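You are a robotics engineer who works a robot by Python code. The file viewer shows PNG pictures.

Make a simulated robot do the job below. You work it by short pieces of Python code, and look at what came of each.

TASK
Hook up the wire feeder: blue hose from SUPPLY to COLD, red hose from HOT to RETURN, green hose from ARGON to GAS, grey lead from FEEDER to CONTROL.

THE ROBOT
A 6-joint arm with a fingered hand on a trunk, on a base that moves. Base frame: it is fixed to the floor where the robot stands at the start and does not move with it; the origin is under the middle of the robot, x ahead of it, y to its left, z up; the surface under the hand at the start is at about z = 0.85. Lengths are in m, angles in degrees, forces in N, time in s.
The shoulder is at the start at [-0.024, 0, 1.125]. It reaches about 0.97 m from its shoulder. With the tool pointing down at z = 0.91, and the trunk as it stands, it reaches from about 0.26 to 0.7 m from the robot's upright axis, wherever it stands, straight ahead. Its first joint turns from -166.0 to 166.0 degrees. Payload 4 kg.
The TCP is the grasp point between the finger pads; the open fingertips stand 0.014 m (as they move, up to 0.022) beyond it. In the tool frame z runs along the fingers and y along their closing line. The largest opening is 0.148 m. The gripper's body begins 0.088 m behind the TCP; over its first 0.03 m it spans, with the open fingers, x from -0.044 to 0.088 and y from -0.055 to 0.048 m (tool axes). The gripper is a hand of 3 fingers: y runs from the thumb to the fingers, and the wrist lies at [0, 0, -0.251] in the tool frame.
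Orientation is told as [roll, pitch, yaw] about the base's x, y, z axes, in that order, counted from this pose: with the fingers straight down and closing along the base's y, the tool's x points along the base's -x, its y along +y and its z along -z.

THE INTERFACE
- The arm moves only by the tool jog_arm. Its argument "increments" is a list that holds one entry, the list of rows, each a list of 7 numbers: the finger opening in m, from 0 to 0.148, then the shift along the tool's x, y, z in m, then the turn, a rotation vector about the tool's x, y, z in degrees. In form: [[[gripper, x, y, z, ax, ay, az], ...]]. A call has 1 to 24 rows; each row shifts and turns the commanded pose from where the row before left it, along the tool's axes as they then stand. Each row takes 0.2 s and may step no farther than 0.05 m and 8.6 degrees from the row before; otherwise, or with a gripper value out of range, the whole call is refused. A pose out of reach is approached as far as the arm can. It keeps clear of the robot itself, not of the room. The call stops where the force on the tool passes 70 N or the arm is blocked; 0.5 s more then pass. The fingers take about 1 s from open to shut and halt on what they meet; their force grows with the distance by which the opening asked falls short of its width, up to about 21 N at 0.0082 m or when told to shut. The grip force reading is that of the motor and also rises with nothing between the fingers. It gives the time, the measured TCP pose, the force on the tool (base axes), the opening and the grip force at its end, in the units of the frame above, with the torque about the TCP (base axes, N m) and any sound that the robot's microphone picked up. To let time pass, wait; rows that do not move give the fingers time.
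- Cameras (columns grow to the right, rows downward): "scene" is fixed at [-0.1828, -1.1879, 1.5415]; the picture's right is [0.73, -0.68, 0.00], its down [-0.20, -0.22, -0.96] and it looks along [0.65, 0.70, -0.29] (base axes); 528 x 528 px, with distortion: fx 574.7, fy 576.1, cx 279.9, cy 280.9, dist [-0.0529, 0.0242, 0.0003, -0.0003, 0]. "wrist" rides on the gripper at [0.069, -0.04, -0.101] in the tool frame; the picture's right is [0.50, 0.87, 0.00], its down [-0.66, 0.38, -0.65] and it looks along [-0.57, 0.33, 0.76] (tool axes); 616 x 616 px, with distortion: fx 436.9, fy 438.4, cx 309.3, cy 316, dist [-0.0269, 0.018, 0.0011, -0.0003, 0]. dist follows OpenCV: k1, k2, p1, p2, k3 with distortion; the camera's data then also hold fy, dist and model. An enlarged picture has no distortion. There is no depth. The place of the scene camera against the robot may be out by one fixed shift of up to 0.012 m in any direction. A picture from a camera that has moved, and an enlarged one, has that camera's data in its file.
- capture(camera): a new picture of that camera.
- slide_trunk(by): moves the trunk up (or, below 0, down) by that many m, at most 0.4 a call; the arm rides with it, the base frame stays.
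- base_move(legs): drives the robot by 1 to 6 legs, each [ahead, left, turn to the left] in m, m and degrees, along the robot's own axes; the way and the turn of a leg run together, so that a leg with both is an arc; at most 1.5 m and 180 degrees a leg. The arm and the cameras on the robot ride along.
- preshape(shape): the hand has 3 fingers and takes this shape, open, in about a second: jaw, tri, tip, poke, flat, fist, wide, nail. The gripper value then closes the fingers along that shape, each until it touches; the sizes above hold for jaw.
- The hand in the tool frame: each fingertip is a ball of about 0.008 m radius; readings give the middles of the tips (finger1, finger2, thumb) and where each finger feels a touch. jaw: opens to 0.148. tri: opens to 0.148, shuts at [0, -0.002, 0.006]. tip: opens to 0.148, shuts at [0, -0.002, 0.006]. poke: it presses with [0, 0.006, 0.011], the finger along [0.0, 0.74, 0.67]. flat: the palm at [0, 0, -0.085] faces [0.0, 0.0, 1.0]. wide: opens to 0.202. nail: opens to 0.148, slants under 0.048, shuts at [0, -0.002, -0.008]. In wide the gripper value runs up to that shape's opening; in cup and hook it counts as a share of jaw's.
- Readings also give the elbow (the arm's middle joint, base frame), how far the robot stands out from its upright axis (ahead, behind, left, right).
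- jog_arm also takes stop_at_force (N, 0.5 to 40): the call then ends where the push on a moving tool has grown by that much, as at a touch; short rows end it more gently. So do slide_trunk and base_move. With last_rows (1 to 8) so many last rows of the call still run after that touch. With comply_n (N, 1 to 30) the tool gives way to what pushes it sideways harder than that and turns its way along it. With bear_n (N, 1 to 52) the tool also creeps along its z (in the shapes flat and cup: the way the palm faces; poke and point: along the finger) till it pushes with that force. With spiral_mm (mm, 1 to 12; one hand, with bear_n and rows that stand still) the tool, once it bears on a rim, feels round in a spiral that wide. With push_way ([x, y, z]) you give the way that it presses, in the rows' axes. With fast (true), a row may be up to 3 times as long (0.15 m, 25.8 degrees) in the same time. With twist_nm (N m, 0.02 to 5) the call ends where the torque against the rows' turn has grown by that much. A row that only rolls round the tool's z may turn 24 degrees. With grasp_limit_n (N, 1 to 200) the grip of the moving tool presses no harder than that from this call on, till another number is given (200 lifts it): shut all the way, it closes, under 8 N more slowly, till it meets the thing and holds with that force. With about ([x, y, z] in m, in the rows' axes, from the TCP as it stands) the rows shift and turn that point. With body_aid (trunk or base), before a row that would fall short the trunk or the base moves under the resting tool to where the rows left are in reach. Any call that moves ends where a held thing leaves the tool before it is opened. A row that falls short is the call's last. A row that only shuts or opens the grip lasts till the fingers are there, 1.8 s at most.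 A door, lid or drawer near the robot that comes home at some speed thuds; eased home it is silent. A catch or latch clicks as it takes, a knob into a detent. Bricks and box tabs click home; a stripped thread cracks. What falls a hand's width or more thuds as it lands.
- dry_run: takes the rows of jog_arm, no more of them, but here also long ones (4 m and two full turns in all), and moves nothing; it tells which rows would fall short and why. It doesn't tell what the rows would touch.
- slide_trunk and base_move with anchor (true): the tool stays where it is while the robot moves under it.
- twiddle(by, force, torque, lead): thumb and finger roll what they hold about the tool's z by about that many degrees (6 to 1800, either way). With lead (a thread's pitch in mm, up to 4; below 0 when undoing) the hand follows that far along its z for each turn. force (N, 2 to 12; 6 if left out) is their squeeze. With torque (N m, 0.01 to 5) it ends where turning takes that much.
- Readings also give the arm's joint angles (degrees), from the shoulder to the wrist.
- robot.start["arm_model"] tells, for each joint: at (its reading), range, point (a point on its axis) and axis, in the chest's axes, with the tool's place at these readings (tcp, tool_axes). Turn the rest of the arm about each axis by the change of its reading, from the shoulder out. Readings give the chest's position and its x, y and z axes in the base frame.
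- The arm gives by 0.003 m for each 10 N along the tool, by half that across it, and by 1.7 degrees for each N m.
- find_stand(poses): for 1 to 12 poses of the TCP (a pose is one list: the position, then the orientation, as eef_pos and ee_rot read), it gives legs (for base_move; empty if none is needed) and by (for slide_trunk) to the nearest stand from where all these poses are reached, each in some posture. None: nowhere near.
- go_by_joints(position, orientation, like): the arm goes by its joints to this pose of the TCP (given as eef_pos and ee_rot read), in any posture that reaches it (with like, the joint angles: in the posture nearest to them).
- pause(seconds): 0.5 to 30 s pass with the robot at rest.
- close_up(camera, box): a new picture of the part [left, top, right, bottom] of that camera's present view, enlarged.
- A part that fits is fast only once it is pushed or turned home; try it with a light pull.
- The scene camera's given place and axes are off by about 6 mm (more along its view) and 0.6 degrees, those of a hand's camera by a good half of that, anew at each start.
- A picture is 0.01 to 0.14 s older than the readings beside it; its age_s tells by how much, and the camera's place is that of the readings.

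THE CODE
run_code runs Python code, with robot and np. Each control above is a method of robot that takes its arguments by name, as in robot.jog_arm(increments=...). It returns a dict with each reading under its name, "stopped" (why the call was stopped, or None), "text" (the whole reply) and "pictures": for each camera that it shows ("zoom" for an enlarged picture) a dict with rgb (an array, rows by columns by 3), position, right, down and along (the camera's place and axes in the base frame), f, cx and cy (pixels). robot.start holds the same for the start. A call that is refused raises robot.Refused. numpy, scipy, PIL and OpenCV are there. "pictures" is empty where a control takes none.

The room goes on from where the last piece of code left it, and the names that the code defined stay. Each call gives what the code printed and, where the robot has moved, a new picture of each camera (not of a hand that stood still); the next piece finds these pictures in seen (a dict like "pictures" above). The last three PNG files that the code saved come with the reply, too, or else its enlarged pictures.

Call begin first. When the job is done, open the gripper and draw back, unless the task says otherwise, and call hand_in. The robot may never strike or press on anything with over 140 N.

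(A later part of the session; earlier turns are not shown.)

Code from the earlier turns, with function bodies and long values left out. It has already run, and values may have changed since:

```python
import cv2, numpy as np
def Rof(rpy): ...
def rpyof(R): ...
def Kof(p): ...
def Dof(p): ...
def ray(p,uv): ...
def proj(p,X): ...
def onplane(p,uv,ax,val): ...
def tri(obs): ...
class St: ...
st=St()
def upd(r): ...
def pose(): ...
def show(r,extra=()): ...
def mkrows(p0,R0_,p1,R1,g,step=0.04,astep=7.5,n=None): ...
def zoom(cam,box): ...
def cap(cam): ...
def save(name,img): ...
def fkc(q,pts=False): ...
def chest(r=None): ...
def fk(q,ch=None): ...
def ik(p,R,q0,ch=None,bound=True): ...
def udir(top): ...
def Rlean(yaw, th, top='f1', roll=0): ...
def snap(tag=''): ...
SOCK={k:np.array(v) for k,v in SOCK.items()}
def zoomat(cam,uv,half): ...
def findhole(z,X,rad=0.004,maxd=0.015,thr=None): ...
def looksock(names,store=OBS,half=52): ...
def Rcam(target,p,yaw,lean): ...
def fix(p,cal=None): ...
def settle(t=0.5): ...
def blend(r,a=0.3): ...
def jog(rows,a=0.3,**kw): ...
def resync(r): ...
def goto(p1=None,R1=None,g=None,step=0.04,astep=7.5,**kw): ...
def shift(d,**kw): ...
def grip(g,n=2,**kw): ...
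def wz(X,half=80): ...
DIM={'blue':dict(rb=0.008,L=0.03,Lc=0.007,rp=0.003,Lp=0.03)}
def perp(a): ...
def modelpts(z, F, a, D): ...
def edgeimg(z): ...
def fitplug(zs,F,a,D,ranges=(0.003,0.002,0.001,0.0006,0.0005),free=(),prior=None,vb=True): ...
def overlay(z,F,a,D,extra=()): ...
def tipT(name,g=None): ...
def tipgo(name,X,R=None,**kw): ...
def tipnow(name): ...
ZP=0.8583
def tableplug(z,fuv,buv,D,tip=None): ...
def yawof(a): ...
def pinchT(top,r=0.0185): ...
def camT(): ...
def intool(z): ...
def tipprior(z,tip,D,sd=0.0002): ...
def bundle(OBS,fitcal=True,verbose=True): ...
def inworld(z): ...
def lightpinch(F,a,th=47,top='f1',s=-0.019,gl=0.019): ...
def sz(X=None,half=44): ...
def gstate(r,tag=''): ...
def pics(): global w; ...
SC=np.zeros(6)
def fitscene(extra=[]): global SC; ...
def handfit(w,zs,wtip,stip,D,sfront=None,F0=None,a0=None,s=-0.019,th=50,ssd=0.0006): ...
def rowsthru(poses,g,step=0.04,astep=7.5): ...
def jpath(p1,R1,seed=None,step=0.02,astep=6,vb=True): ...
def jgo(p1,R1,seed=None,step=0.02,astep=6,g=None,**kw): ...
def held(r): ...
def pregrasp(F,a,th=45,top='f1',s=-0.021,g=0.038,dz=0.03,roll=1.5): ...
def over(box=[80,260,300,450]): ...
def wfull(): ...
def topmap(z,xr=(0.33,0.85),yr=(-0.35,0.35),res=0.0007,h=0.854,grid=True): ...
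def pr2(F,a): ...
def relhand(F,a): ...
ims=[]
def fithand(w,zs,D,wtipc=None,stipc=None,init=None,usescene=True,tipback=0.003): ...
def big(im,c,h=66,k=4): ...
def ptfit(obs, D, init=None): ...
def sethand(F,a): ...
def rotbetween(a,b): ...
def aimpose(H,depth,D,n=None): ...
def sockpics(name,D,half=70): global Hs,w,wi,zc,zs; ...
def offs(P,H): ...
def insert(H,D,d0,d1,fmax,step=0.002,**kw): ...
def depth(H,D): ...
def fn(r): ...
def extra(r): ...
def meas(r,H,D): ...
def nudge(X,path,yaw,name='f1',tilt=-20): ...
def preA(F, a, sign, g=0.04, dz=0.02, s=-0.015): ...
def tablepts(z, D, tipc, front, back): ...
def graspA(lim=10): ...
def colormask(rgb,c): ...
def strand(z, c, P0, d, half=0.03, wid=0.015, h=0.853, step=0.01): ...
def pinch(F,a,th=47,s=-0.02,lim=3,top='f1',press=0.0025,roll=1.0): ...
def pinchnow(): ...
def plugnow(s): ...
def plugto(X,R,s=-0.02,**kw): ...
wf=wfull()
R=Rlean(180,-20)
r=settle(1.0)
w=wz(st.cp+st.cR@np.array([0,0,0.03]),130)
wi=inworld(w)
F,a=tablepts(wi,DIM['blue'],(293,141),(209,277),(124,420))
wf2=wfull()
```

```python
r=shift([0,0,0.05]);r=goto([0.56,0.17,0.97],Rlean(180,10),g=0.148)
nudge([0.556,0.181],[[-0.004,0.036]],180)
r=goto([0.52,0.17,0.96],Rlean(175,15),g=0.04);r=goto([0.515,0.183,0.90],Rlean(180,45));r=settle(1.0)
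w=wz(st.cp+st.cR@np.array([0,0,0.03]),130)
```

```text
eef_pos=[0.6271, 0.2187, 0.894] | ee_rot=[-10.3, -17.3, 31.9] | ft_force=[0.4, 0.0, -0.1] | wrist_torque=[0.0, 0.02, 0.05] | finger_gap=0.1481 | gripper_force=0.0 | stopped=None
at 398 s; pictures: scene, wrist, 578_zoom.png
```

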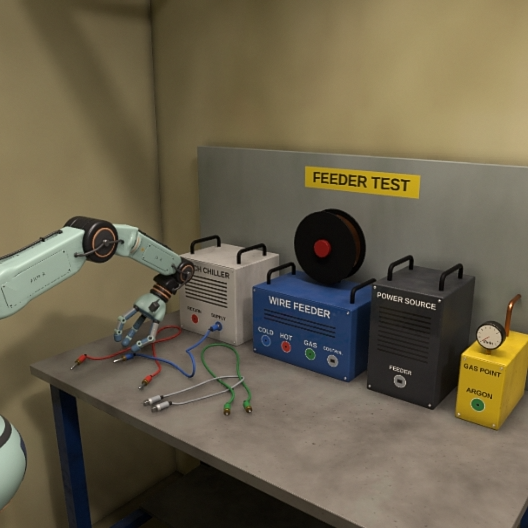

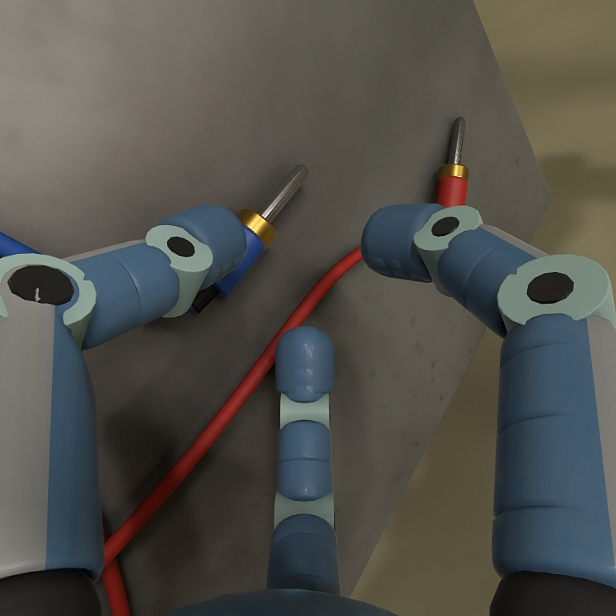

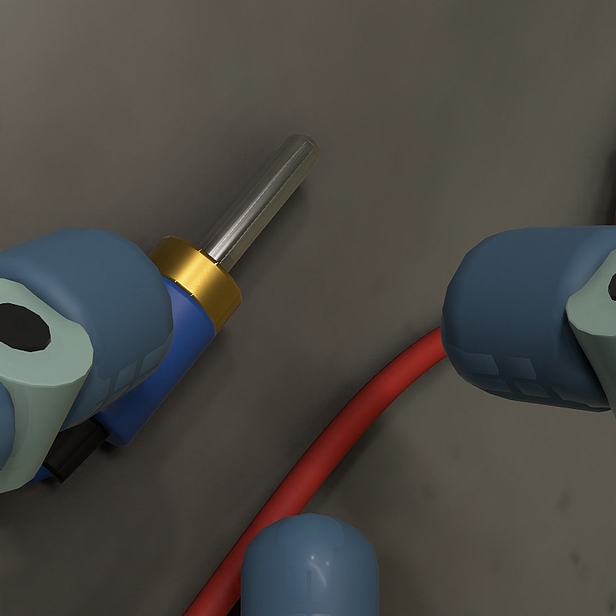

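```python
wi=inworld(w);F,a=tablepts(wi,DIM['blue'],(300,151),(204,271),(92,415))
wf1=wfull()
r=pregrasp(F,a,47,'f1',-0.019,g=0.038,dz=0.014,roll=1.0)
w=wz(st.cp+st.cR@np.array([0,0,0.02]),110);wi=inworld(w)
F,a,_=fitplug([wi],F,a,DIM['blue'],ranges=(0.003,0.002,0.001,0.0006),prior=lambda F,a:[(F[2]-ZP)/0.0005,a[2]/0.01])
save('a.png',overlay(wi,F,a,DIM['blue']))
wf2=wfull();zc=fix(sz([0.53,0.22,0.86]),SC)
for h in (0.853,0.858):
    print(h)
    for z in (wf1,wf2,zc): print(strand(z,'red',[0.53,0.22],[1,0],0.05,0.02,h=h,step=0.02)[:,:2].round(4).tolist())
```

```text
F [0.4937 0.1743 0.8583] yaw -174.7 len 0.0567 0.0295
F [0.4946 0.1744 0.8585] yaw -176.0 pitch 1.0 inl 59/68 {}
0.853
[[0.48, 0.2192], [0.5, 0.219], [0.52, 0.2185], [0.54, 0.2217], [0.56, 0.2225], [0.58, 0.2227]]
[[0.48, 0.2191], [0.54, 0.2217], [0.56, 0.2225], [0.58, 0.2226]]
[[0.48, 0.2255], [0.5, 0.2282], [0.56, 0.2351], [0.58, 0.2353]]
0.858
[[0.48, 0.2159], [0.5, 0.2154], [0.52, 0.2145], [0.54, 0.2181], [0.56, 0.2189], [0.58, 0.2191]]
[[0.48, 0.2154], [0.54, 0.2175], [0.56, 0.2183], [0.58, 0.2184]]
[[0.48, 0.2156], [0.5, 0.2184], [0.54, 0.2227], [0.56, 0.2271], [0.58, 0.2267]]
at 399 s; pictures: scene, wrist, a.png
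```

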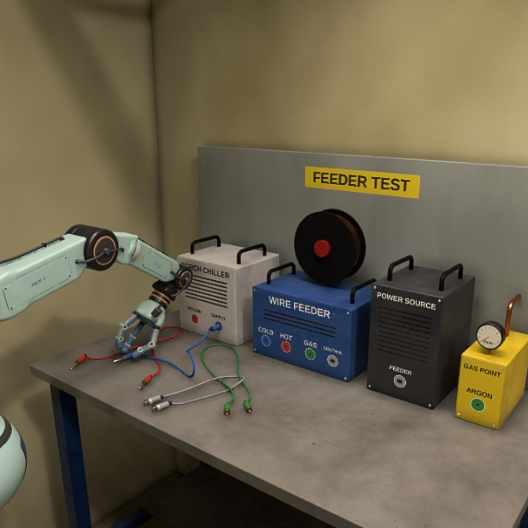

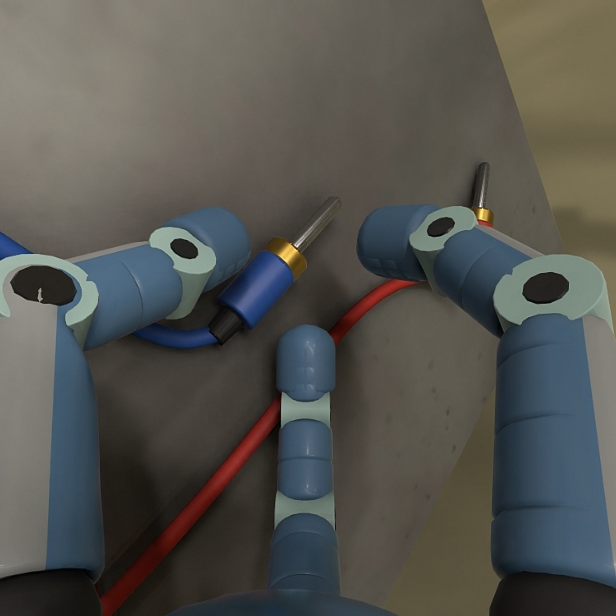

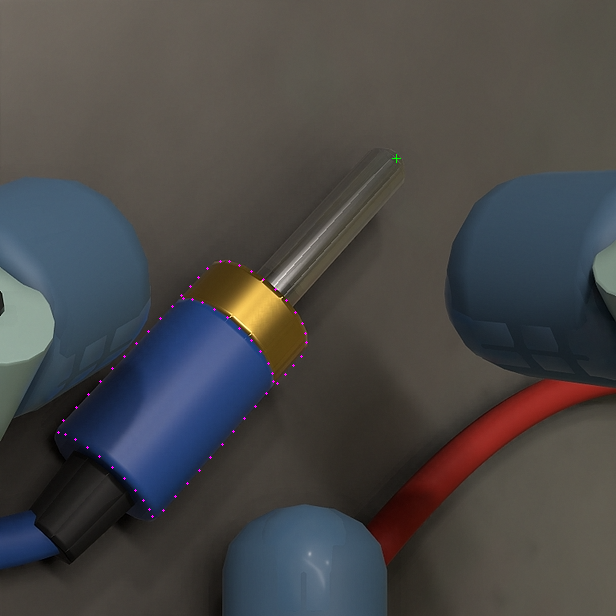

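```python
r=pinch(F,a,s=-0.019)
r=shift([0,0,0.008],step=0.004,grasp_limit_n=4);gstate(r)
if held(r):r=shift([0,0,0.016],step=0.004);gstate(r)
R=Rlean(148,45,'f1',0);PT_=pinchnow()
if held(r):r=goto(np.array([0.518,0.2155,0.879])-R@PT_,R,step=0.005,astep=2);gstate(r);print(r['joint angles'])
w=wz(st.cp+st.cR@np.array([0,0,0.02]),130);zs=sz();wf1=wfull();zc=fix(zs,SC)
for h in (0.853,0.858):
    for z in (wf1,zc): print(h,strand(z,'red',[0.53,0.22],[1,0],0.06,0.02,h=h,step=0.01).round(4).tolist())
save('a.png',w['rgb']);save('b.png',zs['rgb'])
```

```text
STOPPED stopped in row 7: the force on the tool changed by as much as was asked; the commanded pose now lies on the row's line, as far along as the tool got
 t402.2 gap 0.0276 F 0.0 tips(u,l,z) [[20.4, -0.9, 5.9], [-8.9, 18.2, 4.9], [-10.9, -17.6, 5.7]] touch [None, None, None] ft [-1.6, -0.7, 0.6] stopped in row 7: the force on the tool changed by as much as was asked; the commanded pose now lies on the row's line, as far along as the tool got
touch at [ 1.0162 -0.4081  2.6446]
 t402.9 gap 0.0272 F 0.0 tips(u,l,z) [[20.4, -0.9, 5.9], [-10.4, 18.4, 5.6], [-9.8, -18.4, 4.4]] touch [None, None, [-5.8, 1.5, 10.7]] ft [-2.3, -0.1, 6.3] 
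 t404.6 gap 0.0119 F 3.0 tips(u,l,z) [[9.1, -0.3, 4.9], [-6.1, 15.3, 5.7], [-7.0, -11.8, 6.2]] touch [[-1.7, 2.1, 9.2], [-1.9, -6.7, 1.0], [-1.8, 5.2, 1.1]] ft [-0.1, 0.7, 3.3] 
 t405.5 gap 0.01 F 3.4 tips(u,l,z) [[6.1, 0.3, 3.5], [-6.1, 15.3, 5.7], [-7.0, -11.8, 6.2]] touch [[-4.5, -0.2, 5.8], [-1.5, -6.9, 0.9], [-1.9, 4.3, 0.9]] ft [0.0, -0.4, -0.1] 
 t406.5 gap 0.0099 F 2.8 tips(u,l,z) [[6.1, 0.3, 3.5], [-6.1, 15.3, 5.7], [-7.0, -11.8, 6.2]] touch [[-5.1, -0.5, 6.0], [-2.8, -6.0, 1.1], [-1.6, 4.4, 0.5]] ft [0.0, 0.2, -0.6] 
 t410.6 gap 0.0099 F 3.2 tips(u,l,z) [[6.1, 0.3, 3.5], [-6.1, 15.3, 5.7], [-7.0, -11.8, 6.2]] touch [[-5.9, -0.5, 5.1], [-2.0, -6.0, 1.6], [-1.8, 5.2, 0.6]] ft [-1.1, -0.1, -1.2] 
[-11.9, 54.9, 0.0, 68.9, 28.0, 84.5, -87.7]
0.853 [[0.47, 0.2131, 0.0067], [0.48, 0.2114, 0.0067], [0.49, 0.2106, 0.0067], [0.54, 0.2102, 0.0029], [0.55, 0.213, 0.0067], [0.56, 0.2132, 0.0068], [0.57, 0.2135, 0.0069], [0.58, 0.2137, 0.0071], [0.59, 0.2139, 0.0072]]
0.853 [[0.47, 0.2187, 0.0123], [0.48, 0.2183, 0.0122], [0.49, 0.2191, 0.012], [0.5, 0.2207, 0.0123], [0.51, 0.2227, 0.0121], [0.52, 0.2243, 0.0113], [0.53, 0.2238, 0.0017], [0.54, 0.2282, 0.0085], [0.55, 0.2309, 0.0097], [0.56, 0.2314, 0.012], [0.57, 0.2299, 0.0052], [0.58, 0.2271, 0.0078], [0.59, 0.2294, 0.0129]]
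0.858 [[0.47, 0.2105, 0.0067], [0.48, 0.2086, 0.0064], [0.49, 0.2078, 0.0065], [0.5, 0.2049, 0.0011], [0.54, 0.2072, 0.0022], [0.55, 0.2099, 0.0067], [0.56, 0.2103, 0.0065], [0.57, 0.2106, 0.0068], [0.58, 0.2108, 0.0069], [0.59, 0.2108, 0.0069]]
0.858 [[0.47, 0.208, 0.0121], [0.48, 0.2082, 0.0119], [0.49, 0.2095, 0.0119], [0.5, 0.2114, 0.0118], [0.51, 0.2133, 0.0115], [0.52, 0.2116, 0.002], [0.53, 0.2165, 0.0068], [0.54, 0.2193, 0.0104], [0.55, 0.2205, 0.0106], [0.57, 0.2161, 0.0049], [0.58, 0.2186, 0.0119], [0.59, 0.2186, 0.0135]]
at 411 s; pictures: scene, wrist, a.png, b.png
```

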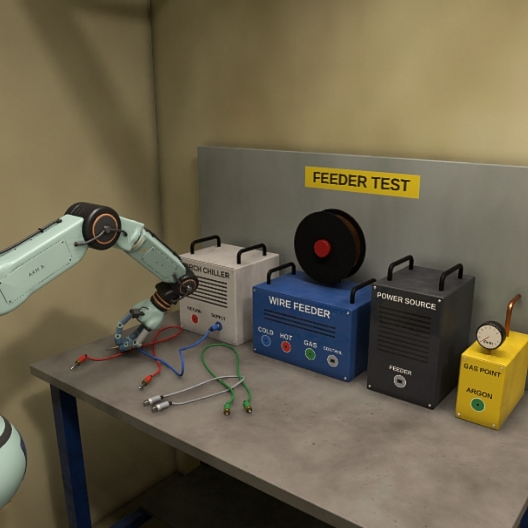

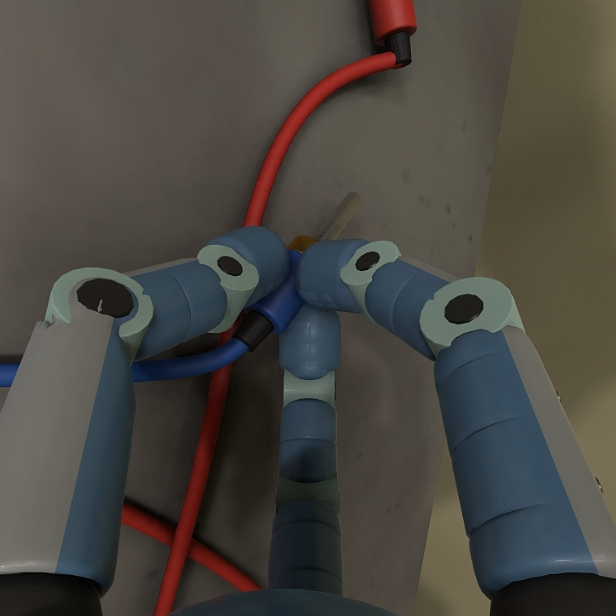

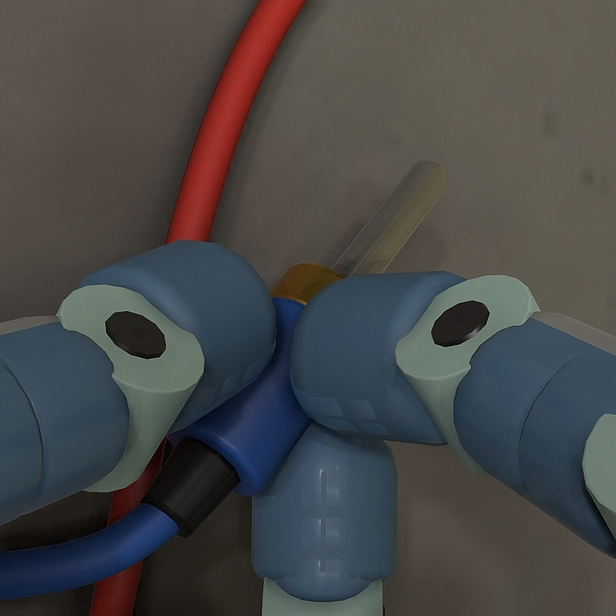

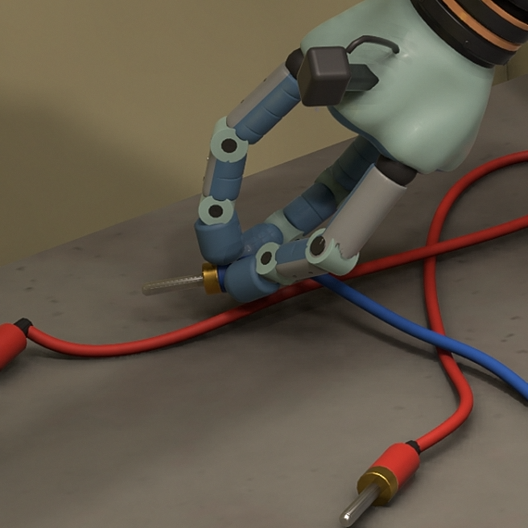

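```python
wi=inworld(w)
F,a=ptfit([(wi,0.027,(429,177),0.0003),(wi,-0.03,(212,458),0.0005),(wi,-0.04,(167,519),0.0005),(zc,0.027,(147,290),0.0007),(zc,0.0,(211,279),0.0007)],DIM['blue'])
sethand(F,a);sp=(st.cp+st.cR@pinchnow()-F)@a;print('pinch s',sp,st.cp+st.cR@pinchnow()-plugnow(sp))
r=plugto([0.518,0.208,0.876],st.cR,sp,step=0.003);gstate(r)
r=plugto([0.518,0.208,0.8655],st.cR,sp,step=0.0015,stop_at_force=2.5);gstate(r);print(plugnow(sp),plugnow(0.03))
w1=wz(st.cp+st.cR@np.array([0,0,0.02]),130);z1=sz()
r=grip(0.022,2);gstate(r)
w=wz(st.cp+st.cR@np.array([0,0,0.02]),130);zs=sz()
save('a.png',np.hstack([w1['rgb'],w['rgb']]));save('b.png',np.hstack([z1['rgb'],zs['rgb']]))
```

```text
F [0.5013 0.2236 0.8744] tip [0.4759 0.2394 0.8712] yaw 148.1 pitch -6.1 [-0.4  0.  -0.1  0.5 -0.2 -0.   1.4 -0.8 -2.7  0.1]
centroid s -14.5, axis offset lat 0.0 up -7.4 mm, lean 51.1 side -0.1
pinch s -0.01870583919449702 [0.0007 0.0016 0.0023]
 t411.2 gap 0.0099 F 3.0 tips(u,l,z) [[6.1, 0.3, 3.5], [-6.1, 15.3, 5.7], [-7.0, -11.8, 6.2]] touch [[-5.7, -0.1, 6.5], [-0.7, -6.5, 0.9], [-0.9, 5.6, 0.6]] ft [0.0, 1.0, -0.3] 
 t413.1 gap 0.0099 F 2.8 tips(u,l,z) [[6.1, 0.3, 3.5], [-6.1, 15.3, 5.7], [-7.0, -11.8, 6.2]] touch [[-5.7, 0.4, 5.7], [-2.7, -6.1, 1.0], [-2.0, 4.8, 0.8]] ft [-0.3, -0.1, 0.1] 
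[0.5178 0.2083 0.8654] [0.4767 0.2339 0.8602]
 t414.4 gap 0.0216 F 0.0 tips(u,l,z) [[17.7, -0.1, 6.3], [-9.8, 19.0, 5.6], [-8.5, -16.7, 6.2]] touch [None, None, None] ft [0.1, -0.5, -0.2]
at 415 s; pictures: scene, wrist, a.png, b.png
```

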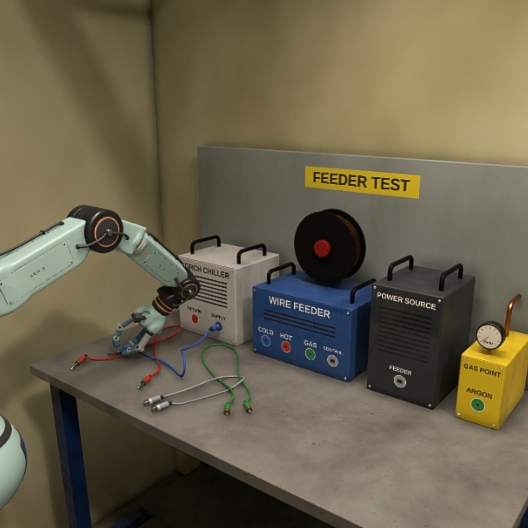

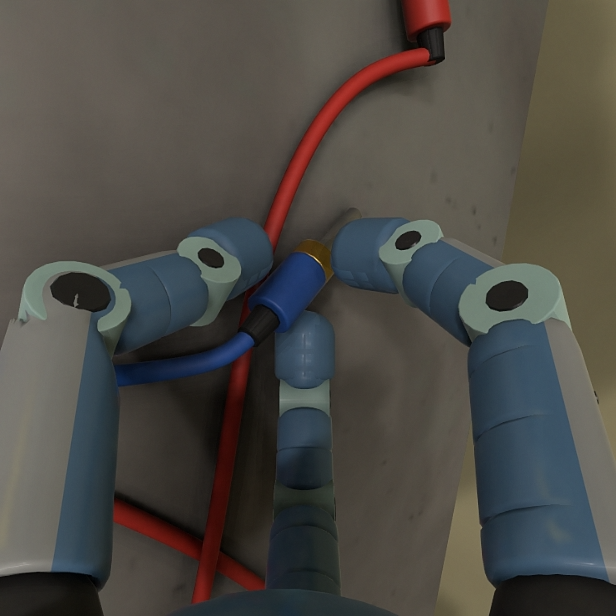

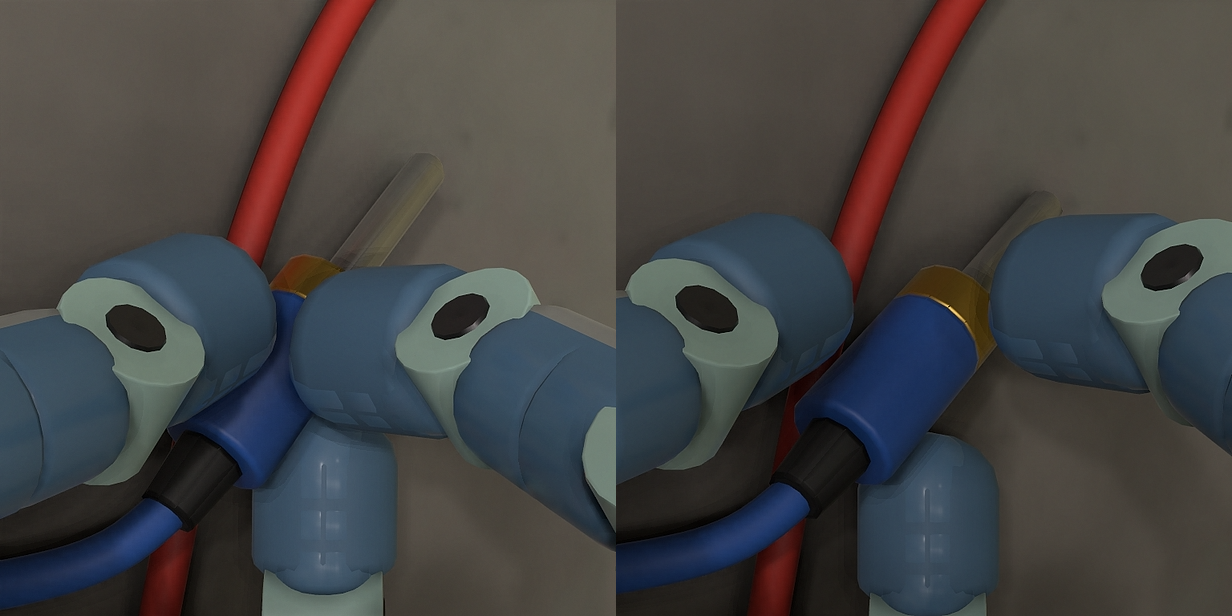

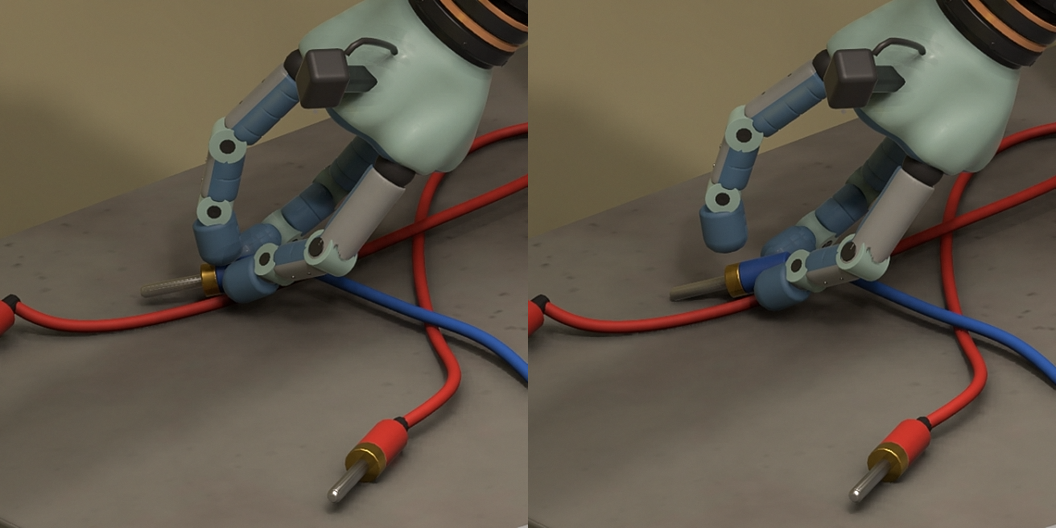

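```python
wi,zc=inworld(w),fix(zs,SC)
F,a=ptfit([(wi,0.027,(426,207),0.0004),(wi,-0.03,(228,440),0.0005),(wi,-0.04,(177,494),0.0005),(zc,0.027,(148,294),0.0007),(zc,0.0,(205,281),0.0007)],DIM['blue'])
F,a,_=fitplug([wi],F,a,DIM['blue'],ranges=(0.001,0.0006),prior=lambda F,a:np.r_[(proj(wi,F+0.027*a)-(426,207))/3,((F+0.027*a)[2]-0.853)/0.001])
sethand(F,a);pc=st.cp+st.cR@pinchnow();sp=(pc-F)@a;print('pinch s',sp,pc,plugnow(sp))
print(strand(wi,'red',[0.52,0.208],[1,0],0.04,0.02,h=0.854,step=0.01).round(4).tolist())
t=np.array(st.r['fingertips']);print(st.cp+t@st.cR.T)
save('a.png',overlay(wi,F,a,DIM['blue']))
```

```text
F [0.5031 0.2215 0.8615] tip [0.4809 0.2404 0.8544] yaw 139.6 pitch -13.6 [-0.2  0.1 -0.9  0.3  0.5 -0.   0.4 -0.2 -1.3 -0.3]
F [0.5036 0.2236 0.859 ] yaw 139.7 pitch -12.6 inl 54/65 {}
centroid s -18.3, axis offset lat 2.8 up -9.5 mm, lean 57.6 side 8.1
pinch s -0.023129614795064268 [0.5198 0.2084 0.8659] [0.5208 0.209  0.8641]
[[0.48, 0.2088, 0.0069], [0.49, 0.2071, 0.0068], [0.5, 0.2062, 0.0065], [0.53, 0.2036, 0.002], [0.54, 0.2086, 0.0029], [0.55, 0.2074, 0.0067]]
[[0.5027 0.2176 0.8846]
 [0.5298 0.2232 0.8657]
 [0.5098 0.1936 0.8662]]
at 415 s; pictures: a.png
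```

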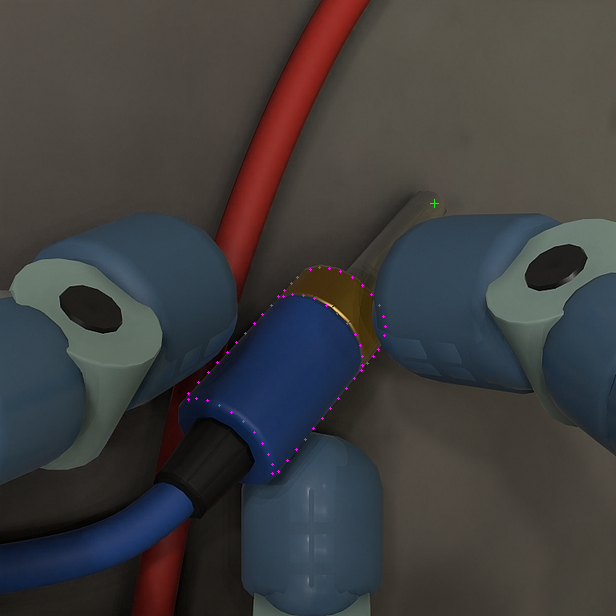

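```python
R=Rlean(144,44,'f1',0);PT_=pinchnow()
r=goto(np.array([0.5205,0.2085,0.8655])-R@PT_,R,a=0)
r=shift([0,0,-0.008],step=0.0015,stop_at_force=2.5);gstate(r);print(st.cp+st.cR@pinchnow())
r=shift([0,0,-0.001],a=0);gstate(r)
w1=wz(st.cp+st.cR@np.array([0,0,0.02]),130);z1=sz()
r=grip(0.0,1,grasp_limit_n=3);r=settle(0.8);gstate(r)
w=wz(st.cp+st.cR@np.array([0,0,0.02]),130);zs=sz()
save('a.png',np.hstack([w1['rgb'],w['rgb']]));save('b.png',np.hstack([z1['rgb'],zs['rgb']]))
```

```text
STOPPED stopped in row 6: the force on the tool changed by as much as was asked; the commanded pose now lies on the row's line, as far along as the tool got
 t417.3 gap 0.021 F 0.1 tips(u,l,z) [[17.7, -0.1, 6.3], [-9.0, 17.6, 6.0], [-8.5, -16.7, 6.2]] touch [None, None, None] ft [0.1, -0.5, 0.4] stopped in row 6: the force on the tool changed by as much as was asked; the commanded pose now lies on the row's line, as far along as the tool got
[0.5189 0.2077 0.8601]
 t417.8 gap 0.0211 F 0.0 tips(u,l,z) [[17.7, -0.1, 6.3], [-9.0, 17.6, 6.0], [-8.5, -16.7, 6.2]] touch [None, None, [-5.7, 1.9, 9.0]] ft [0.5, 0.3, 2.9] 
 t419.3 gap 0.01 F 3.0 tips(u,l,z) [[14.1, 0.0, 5.2], [-6.9, 13.0, 6.8], [-7.5, -12.5, 7.6]] touch [[-5.0, 0.3, 6.2], [0.7, -4.6, -0.1], [0.9, 5.0, -1.6]] ft [0.3, 0.7, 0.3]
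at 419 s; pictures: scene, wrist, a.png, b.png
```

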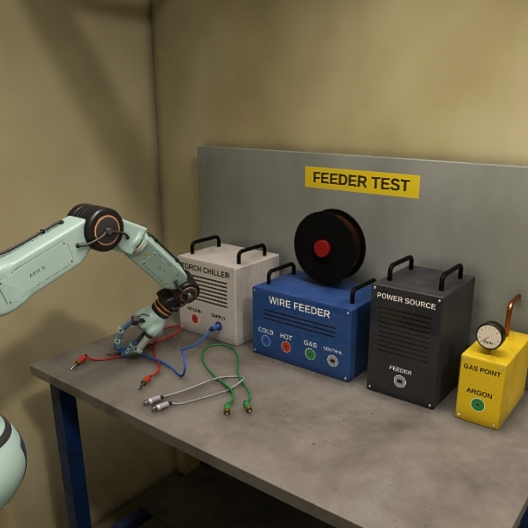

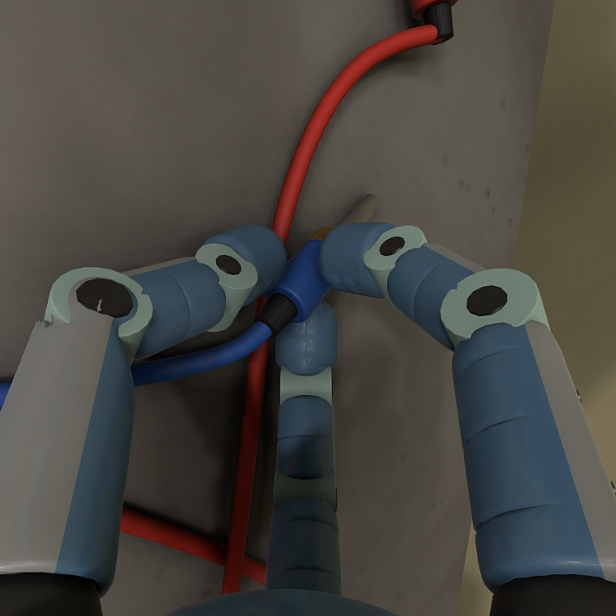

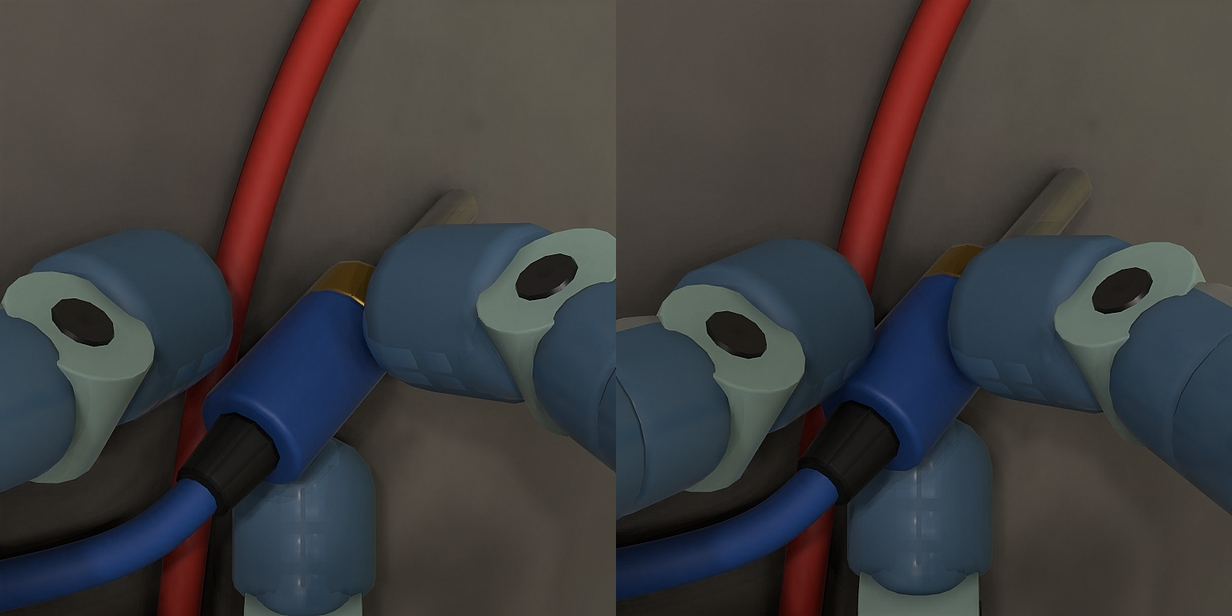

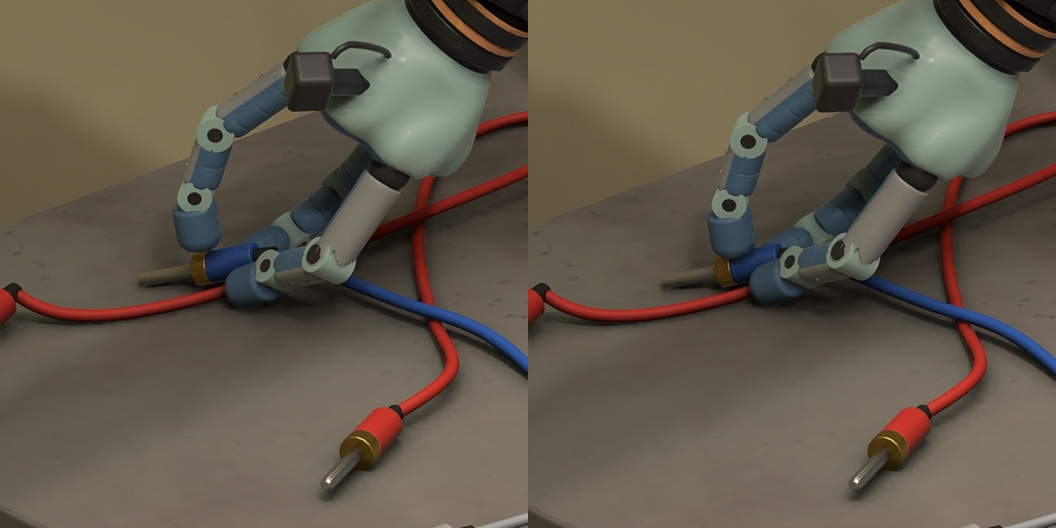

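```python
def tighten(lims=(6,12,200)):
    r=shift([0,0,0.005],step=0.002);gstate(r)
    for lim in lims:
        if not held(r):break
        r=shift([0,0,0.002],step=0.0004,grasp_limit_n=lim);gstate(r,lim)
    if held(r):r=jog(rowsthru([(st.cp+[0,0,0.004],st.cR)],0.0,step=0.0007));gstate(r)
    return r
r=tighten()
w=wz(st.cp+st.cR@np.array([0,0,0.02]),130);zs=sz()
save('a.png',w['rgb']);save('b.png',zs['rgb'])
```

```text
t420.2 gap 0.0099 F 3.0 tips(u,l,z) [[13.4, -0.2, 6.0], [-6.9, 13.0, 6.8], [-7.5, -12.5, 7.6]] touch [[-5.3, 0.0, 2.5], [1.2, -5.8, 0.2], [2.5, 5.3, -2.6]] ft [0.1, -0.8, 0.4] 
6 t421.4 gap 0.0104 F 4.4 tips(u,l,z) [[12.1, -0.5, 6.5], [-7.5, 14.4, 7.1], [-7.3, -11.8, 6.3]] touch [[-3.6, 0.4, 2.4], [2.2, -5.1, 0.1], [2.0, 5.0, -1.6]] ft [0.2, -0.4, 0.0] 
12 t422.6 gap 0.0107 F 7.9 tips(u,l,z) [[12.1, -0.5, 6.5], [-4.8, 13.6, 6.9], [-7.3, -11.8, 6.3]] touch [[-4.9, 1.0, 0.6], [-0.2, -4.7, -1.1], [1.2, 4.7, -0.8]] ft [0.8, 0.0, 0.4] 
200 t423.7 gap 0.0108 F 14.6 tips(u,l,z) [[11.0, 0.1, 4.6], [-6.2, 13.6, 6.5], [-5.8, -10.8, 5.8]] touch [[-4.8, 0.1, 3.4], [1.0, -5.3, -0.8], [0.1, 4.1, -0.8]] ft [-0.1, 0.3, 0.2] 
 t425.2 gap 0.0108 F 15.1 tips(u,l,z) [[11.0, 0.1, 4.6], [-6.2, 13.6, 6.5], [-5.8, -10.8, 5.8]] touch [[-3.7, 0.3, 3.4], [1.2, -4.4, -0.4], [1.6, 4.6, -0.6]] ft [0.0, -0.7, -0.6]
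at 425 s; pictures: scene, wrist, a.png, b.png
```

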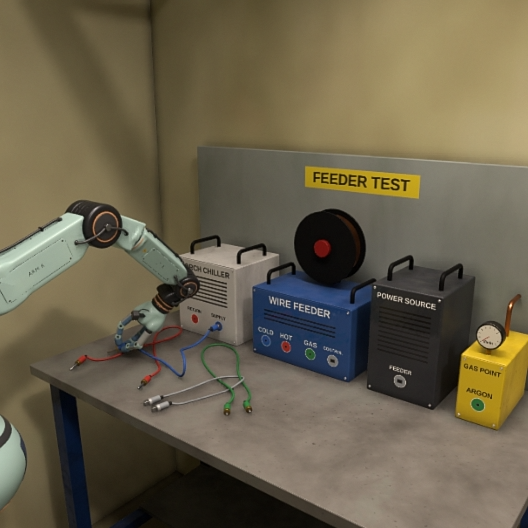

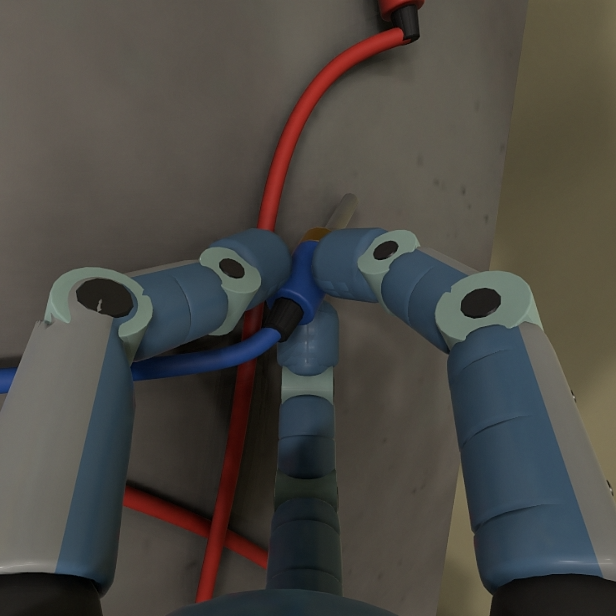

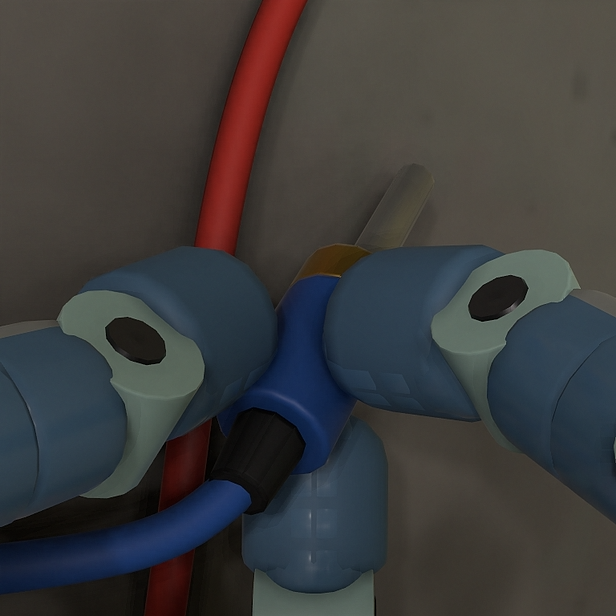

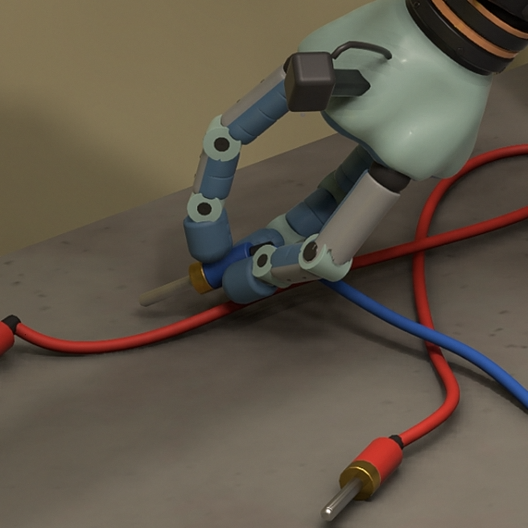

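```python
def carry(legs,step=0.012,astep=4,box=[80,240,340,450],fmax=4):
    global ims
    ims=[]
    for p,yaw,th,seed in legs:
        r=jgo(p,Rlean(yaw,th,st.top),seed,step=step,astep=astep);gstate(r);print(r['joint angles']);ims.append(over(box))
        if not held(r) or np.linalg.norm(r['ft_force'])>fmax:print('HALT');break
    save('c.png',np.hstack(ims[-3:]));return r
r=carry([([0.52,0.19,0.95],135,40,None),([0.54,0.10,0.98],85,30,None),([0.59,-0.02,0.98],30,22,None)])
```

```text
q [-10.7  54.    0.   71.4  29.4  81.9 -86.5] -> [ -8.5  42.    0.   81.5  30.9  77.3 -81. ] err 0.0 dev 0.002 n 6
 t426.9 gap 0.0107 F 15.0 tips(u,l,z) [[11.0, 0.1, 4.6], [-6.2, 13.6, 6.5], [-5.8, -10.8, 5.8]] touch [[-3.8, 0.1, 3.5], [1.2, -4.6, 0.1], [0.8, 4.3, -0.9]] ft [0.6, 0.4, -0.7] 
[-8.4, 41.9, 0.0, 81.5, 30.8, 77.4, -80.9]
q [ -8.4  42.    0.   81.5  30.9  77.3 -81. ] -> [  1.8  23.2   0.  107.1  42.   48.7 -57. ] err 0.0 dev 0.009 n 13
 t430.0 gap 0.0104 F 14.9 tips(u,l,z) [[10.5, -0.3, 4.9], [-5.8, 13.8, 5.5], [-5.8, -10.8, 5.8]] touch [[-3.9, 0.2, 3.2], [1.4, -4.5, 0.6], [0.8, 3.7, -0.7]] ft [0.7, 0.7, -1.3] 
[1.6, 22.9, 0.0, 107.4, 42.0, 48.3, -56.7]
q [  1.7  23.2   0.  107.1  42.   48.6 -56.9] -> [  7.2  19.7   0.  110.2  30.9  28.1  -2.6] err 0.0 dev 0.006 n 14
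 t433.3 gap 0.0104 F 14.4 tips(u,l,z) [[10.5, -0.3, 4.9], [-3.8, 13.5, 6.5], [-5.8, -10.8, 5.8]] touch [[-4.0, -0.3, 2.5], [-0.8, -5.6, -0.3], [0.6, 3.9, -1.3]] ft [-0.2, -0.2, 0.5] 
[7.4, 19.5, 0.0, 110.4, 31.3, 28.1, -2.9]
at 433 s; pictures: scene, wrist, c.png
```

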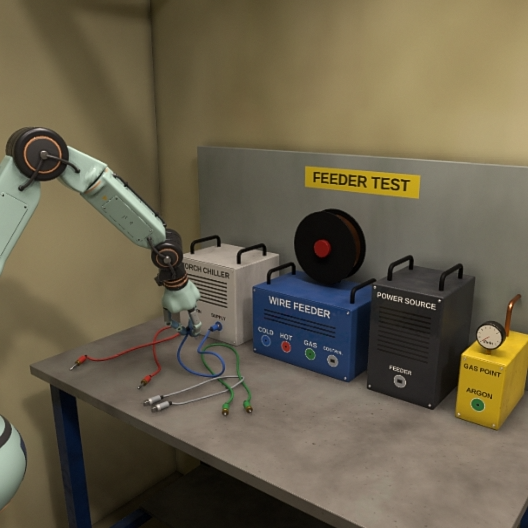

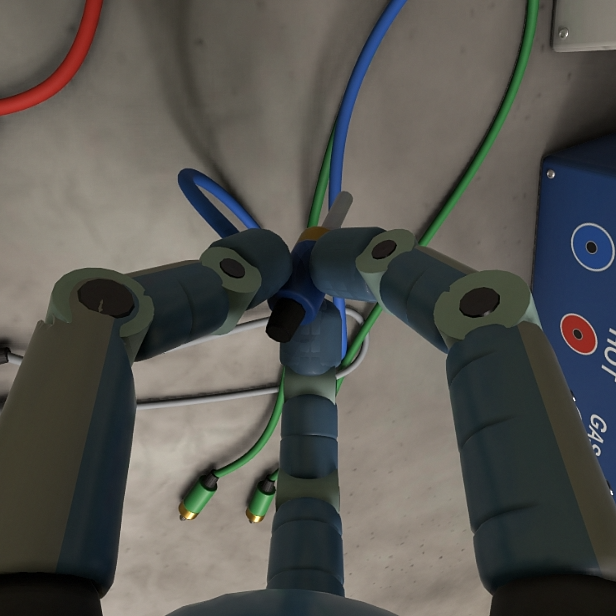

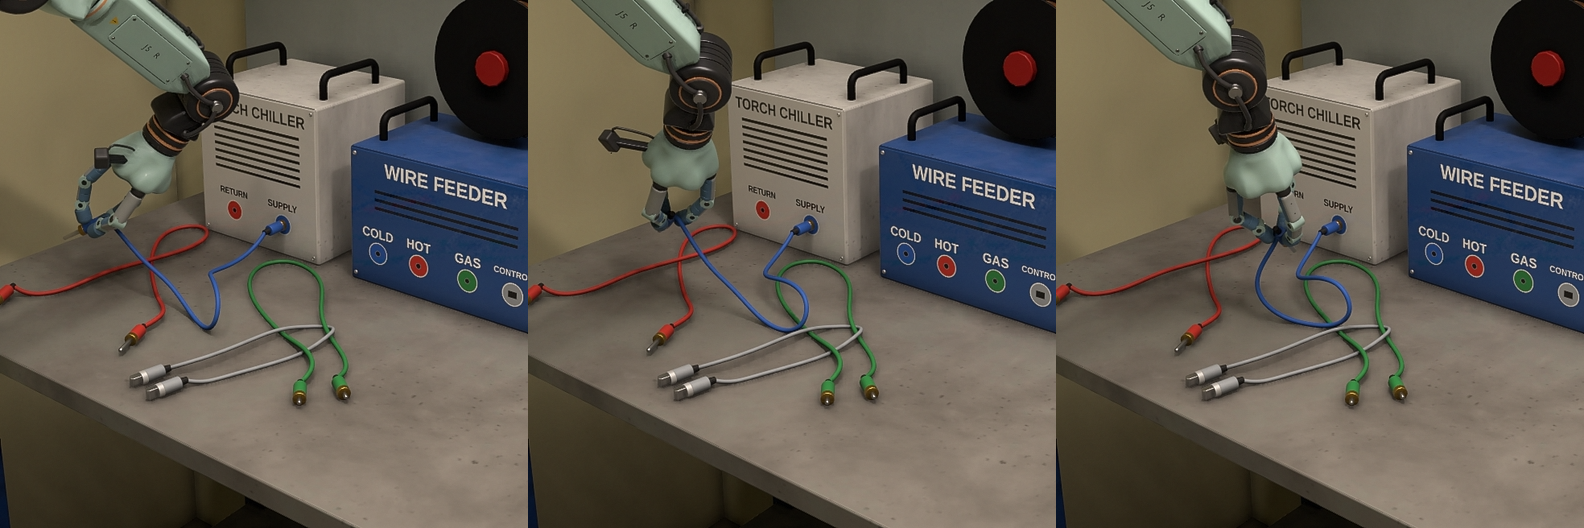

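```python
r=carry([([0.67,-0.07,0.975],-4,25,[6,25,0,100,0,20,45]),([0.70,-0.085,0.935],-5,58,[7,35,0,105,0,-30,45])],step=0.01,astep=4)
w=wz(st.cp+st.cR@np.array([0,0,0.035]),130);zs=sz(st.cp+[0.03,0,0])
save('a.png',w['rgb']);save('b.png',zs['rgb'])
```

```text
q [  7.2  19.6   0.  110.3  30.9  28.1  -2.5] -> [ 5.9 27.1  0.  98.7  4.  21.7 54.9] err 0.0 dev 0.004 n 12
 t436.1 gap 0.0104 F 14.8 tips(u,l,z) [[10.5, -0.3, 4.9], [-3.8, 13.5, 6.5], [-5.8, -10.8, 5.8]] touch [[-3.5, -0.4, 1.9], [0.2, -3.9, 0.2], [0.9, 4.3, 0.1]] ft [0.6, 0.8, -0.1] 
[6.1, 27.0, 0.0, 99.1, 4.6, 21.3, 54.3]
q [ 6.  27.1  0.  98.8  4.2 21.5 54.7] -> [  7.2  35.3   0.  115.2  -3.9 -36.2  62.8] err 0.0 dev 0.020 n 12
 t439.1 gap 0.0103 F 14.7 tips(u,l,z) [[10.5, -0.3, 4.9], [-4.3, 14.1, 5.6], [-5.8, -10.8, 5.8]] touch [[-3.7, 0.3, 2.0], [0.3, -4.8, 0.4], [1.3, 4.0, -0.1]] ft [0.7, 0.2, -0.5] 
[7.1, 35.2, 0.0, 115.4, -3.6, -36.4, 62.7]
at 439 s; pictures: scene, wrist, c.png, a.png, b.png
```

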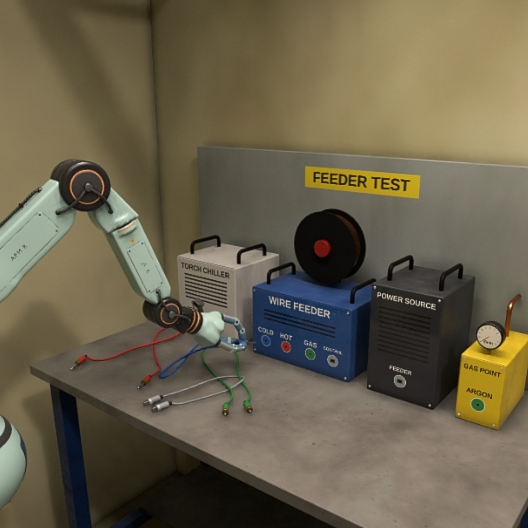

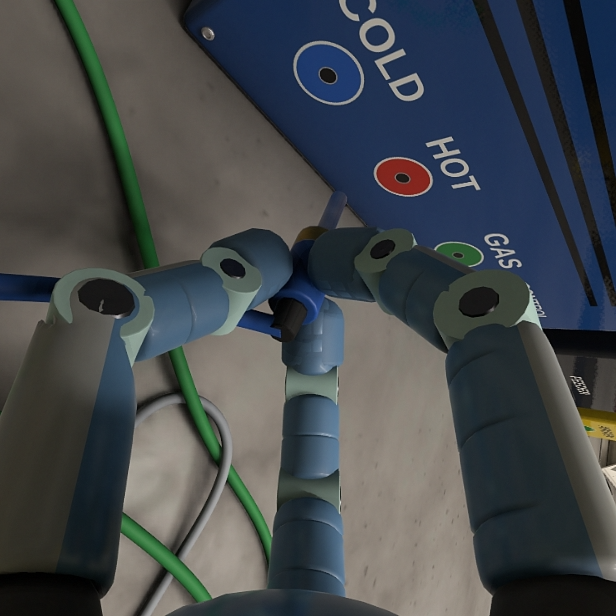

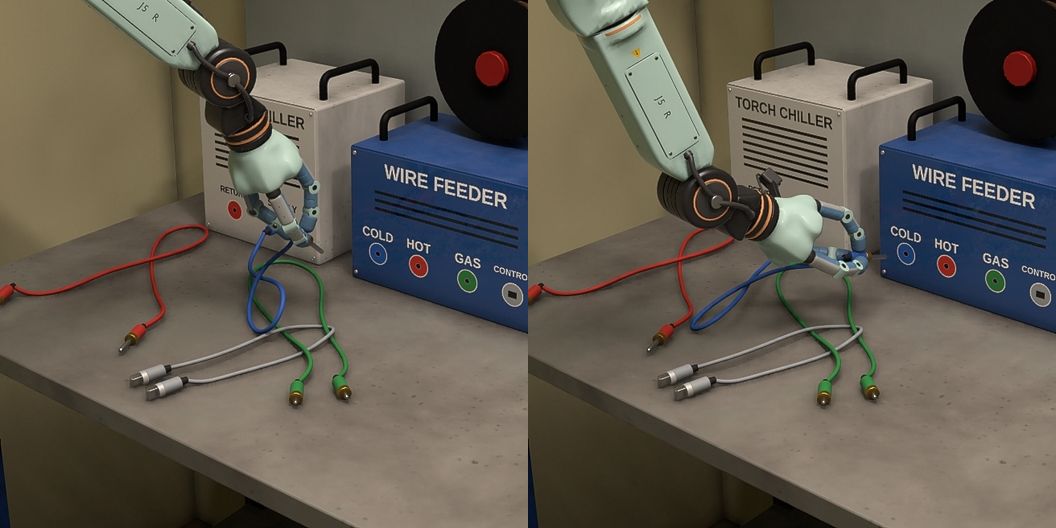

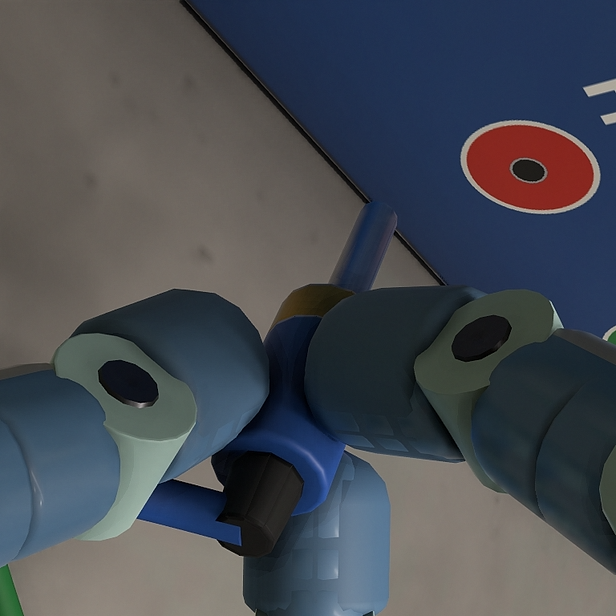

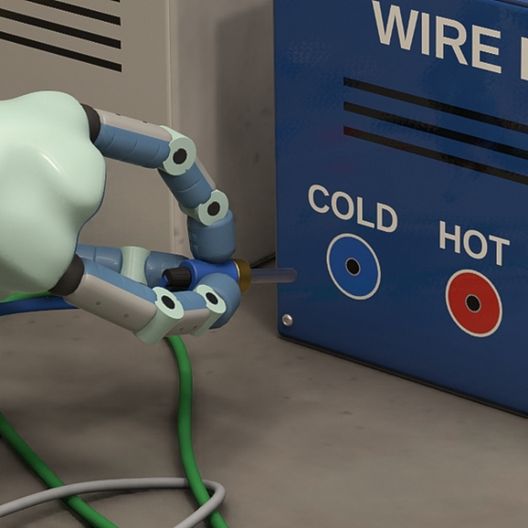

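```python
D=DIM['blue'];wi,zc=inworld(w),fix(zs,SC)
F,a=ptfit([(wi,0.027,(379,218),0.0003),(wi,-0.03,(272,470),0.0005),(wi,-0.04,(245,531),0.0005),(zc,0.027,(291,274),0.0006),(zc,-0.04,(169,278),0.0008)],D)
sethand(F,a)
p,R=aimpose(SOCK['COLD'],-0.04,D);r=goto(p+[0,0,0.005],R,step=0.008,astep=3);gstate(r)
p,R=aimpose(SOCK['COLD'],-0.012,D);r=goto(p,R,step=0.006,astep=2,stop_at_force=3);gstate(r);print(r['joint angles'])
sockpics('COLD',D,100)
```

```text
F [ 0.725  -0.0882  0.9259] tip [ 0.7541 -0.0913  0.9191] yaw -6.0 pitch -13.0 [ 0.3 -0.3 -0.2  0.4  0.2 -0.1  0.   0.7 -0.4 -0.1]
centroid s -21.2, axis offset lat 0.3 up -1.2 mm, lean 71.1 side 1.0
 t440.8 gap 0.0103 F 15.0 tips(u,l,z) [[10.2, -1.5, 5.2], [-4.3, 14.1, 5.6], [-5.8, -10.8, 5.8]] touch [[-4.9, 0.7, 1.7], [0.4, -4.6, 0.2], [0.5, 4.5, -0.6]] ft [0.3, -0.2, -0.2] 
 t442.4 gap 0.0103 F 14.4 tips(u,l,z) [[10.2, -1.5, 5.2], [-4.3, 14.1, 5.6], [-5.8, -10.8, 5.8]] touch [[-5.3, 0.5, 1.6], [0.8, -5.4, 0.4], [0.4, 4.4, -0.5]] ft [0.6, 0.3, -0.1] 
[13.9, 49.1, 0.0, 105.1, -30.4, -55.6, 73.2]
hole [ 0.8071 -0.0694  0.9012] [0.0002 0.0002] vs [ 0.8083 -0.0692  0.9008]
pred wrist tipc [336.4162 214.125 ] scene [267.8581 240.1367]
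crop origin 155 164 scale 3
at 442 s; pictures: scene, wrist, a.png, b.png
```

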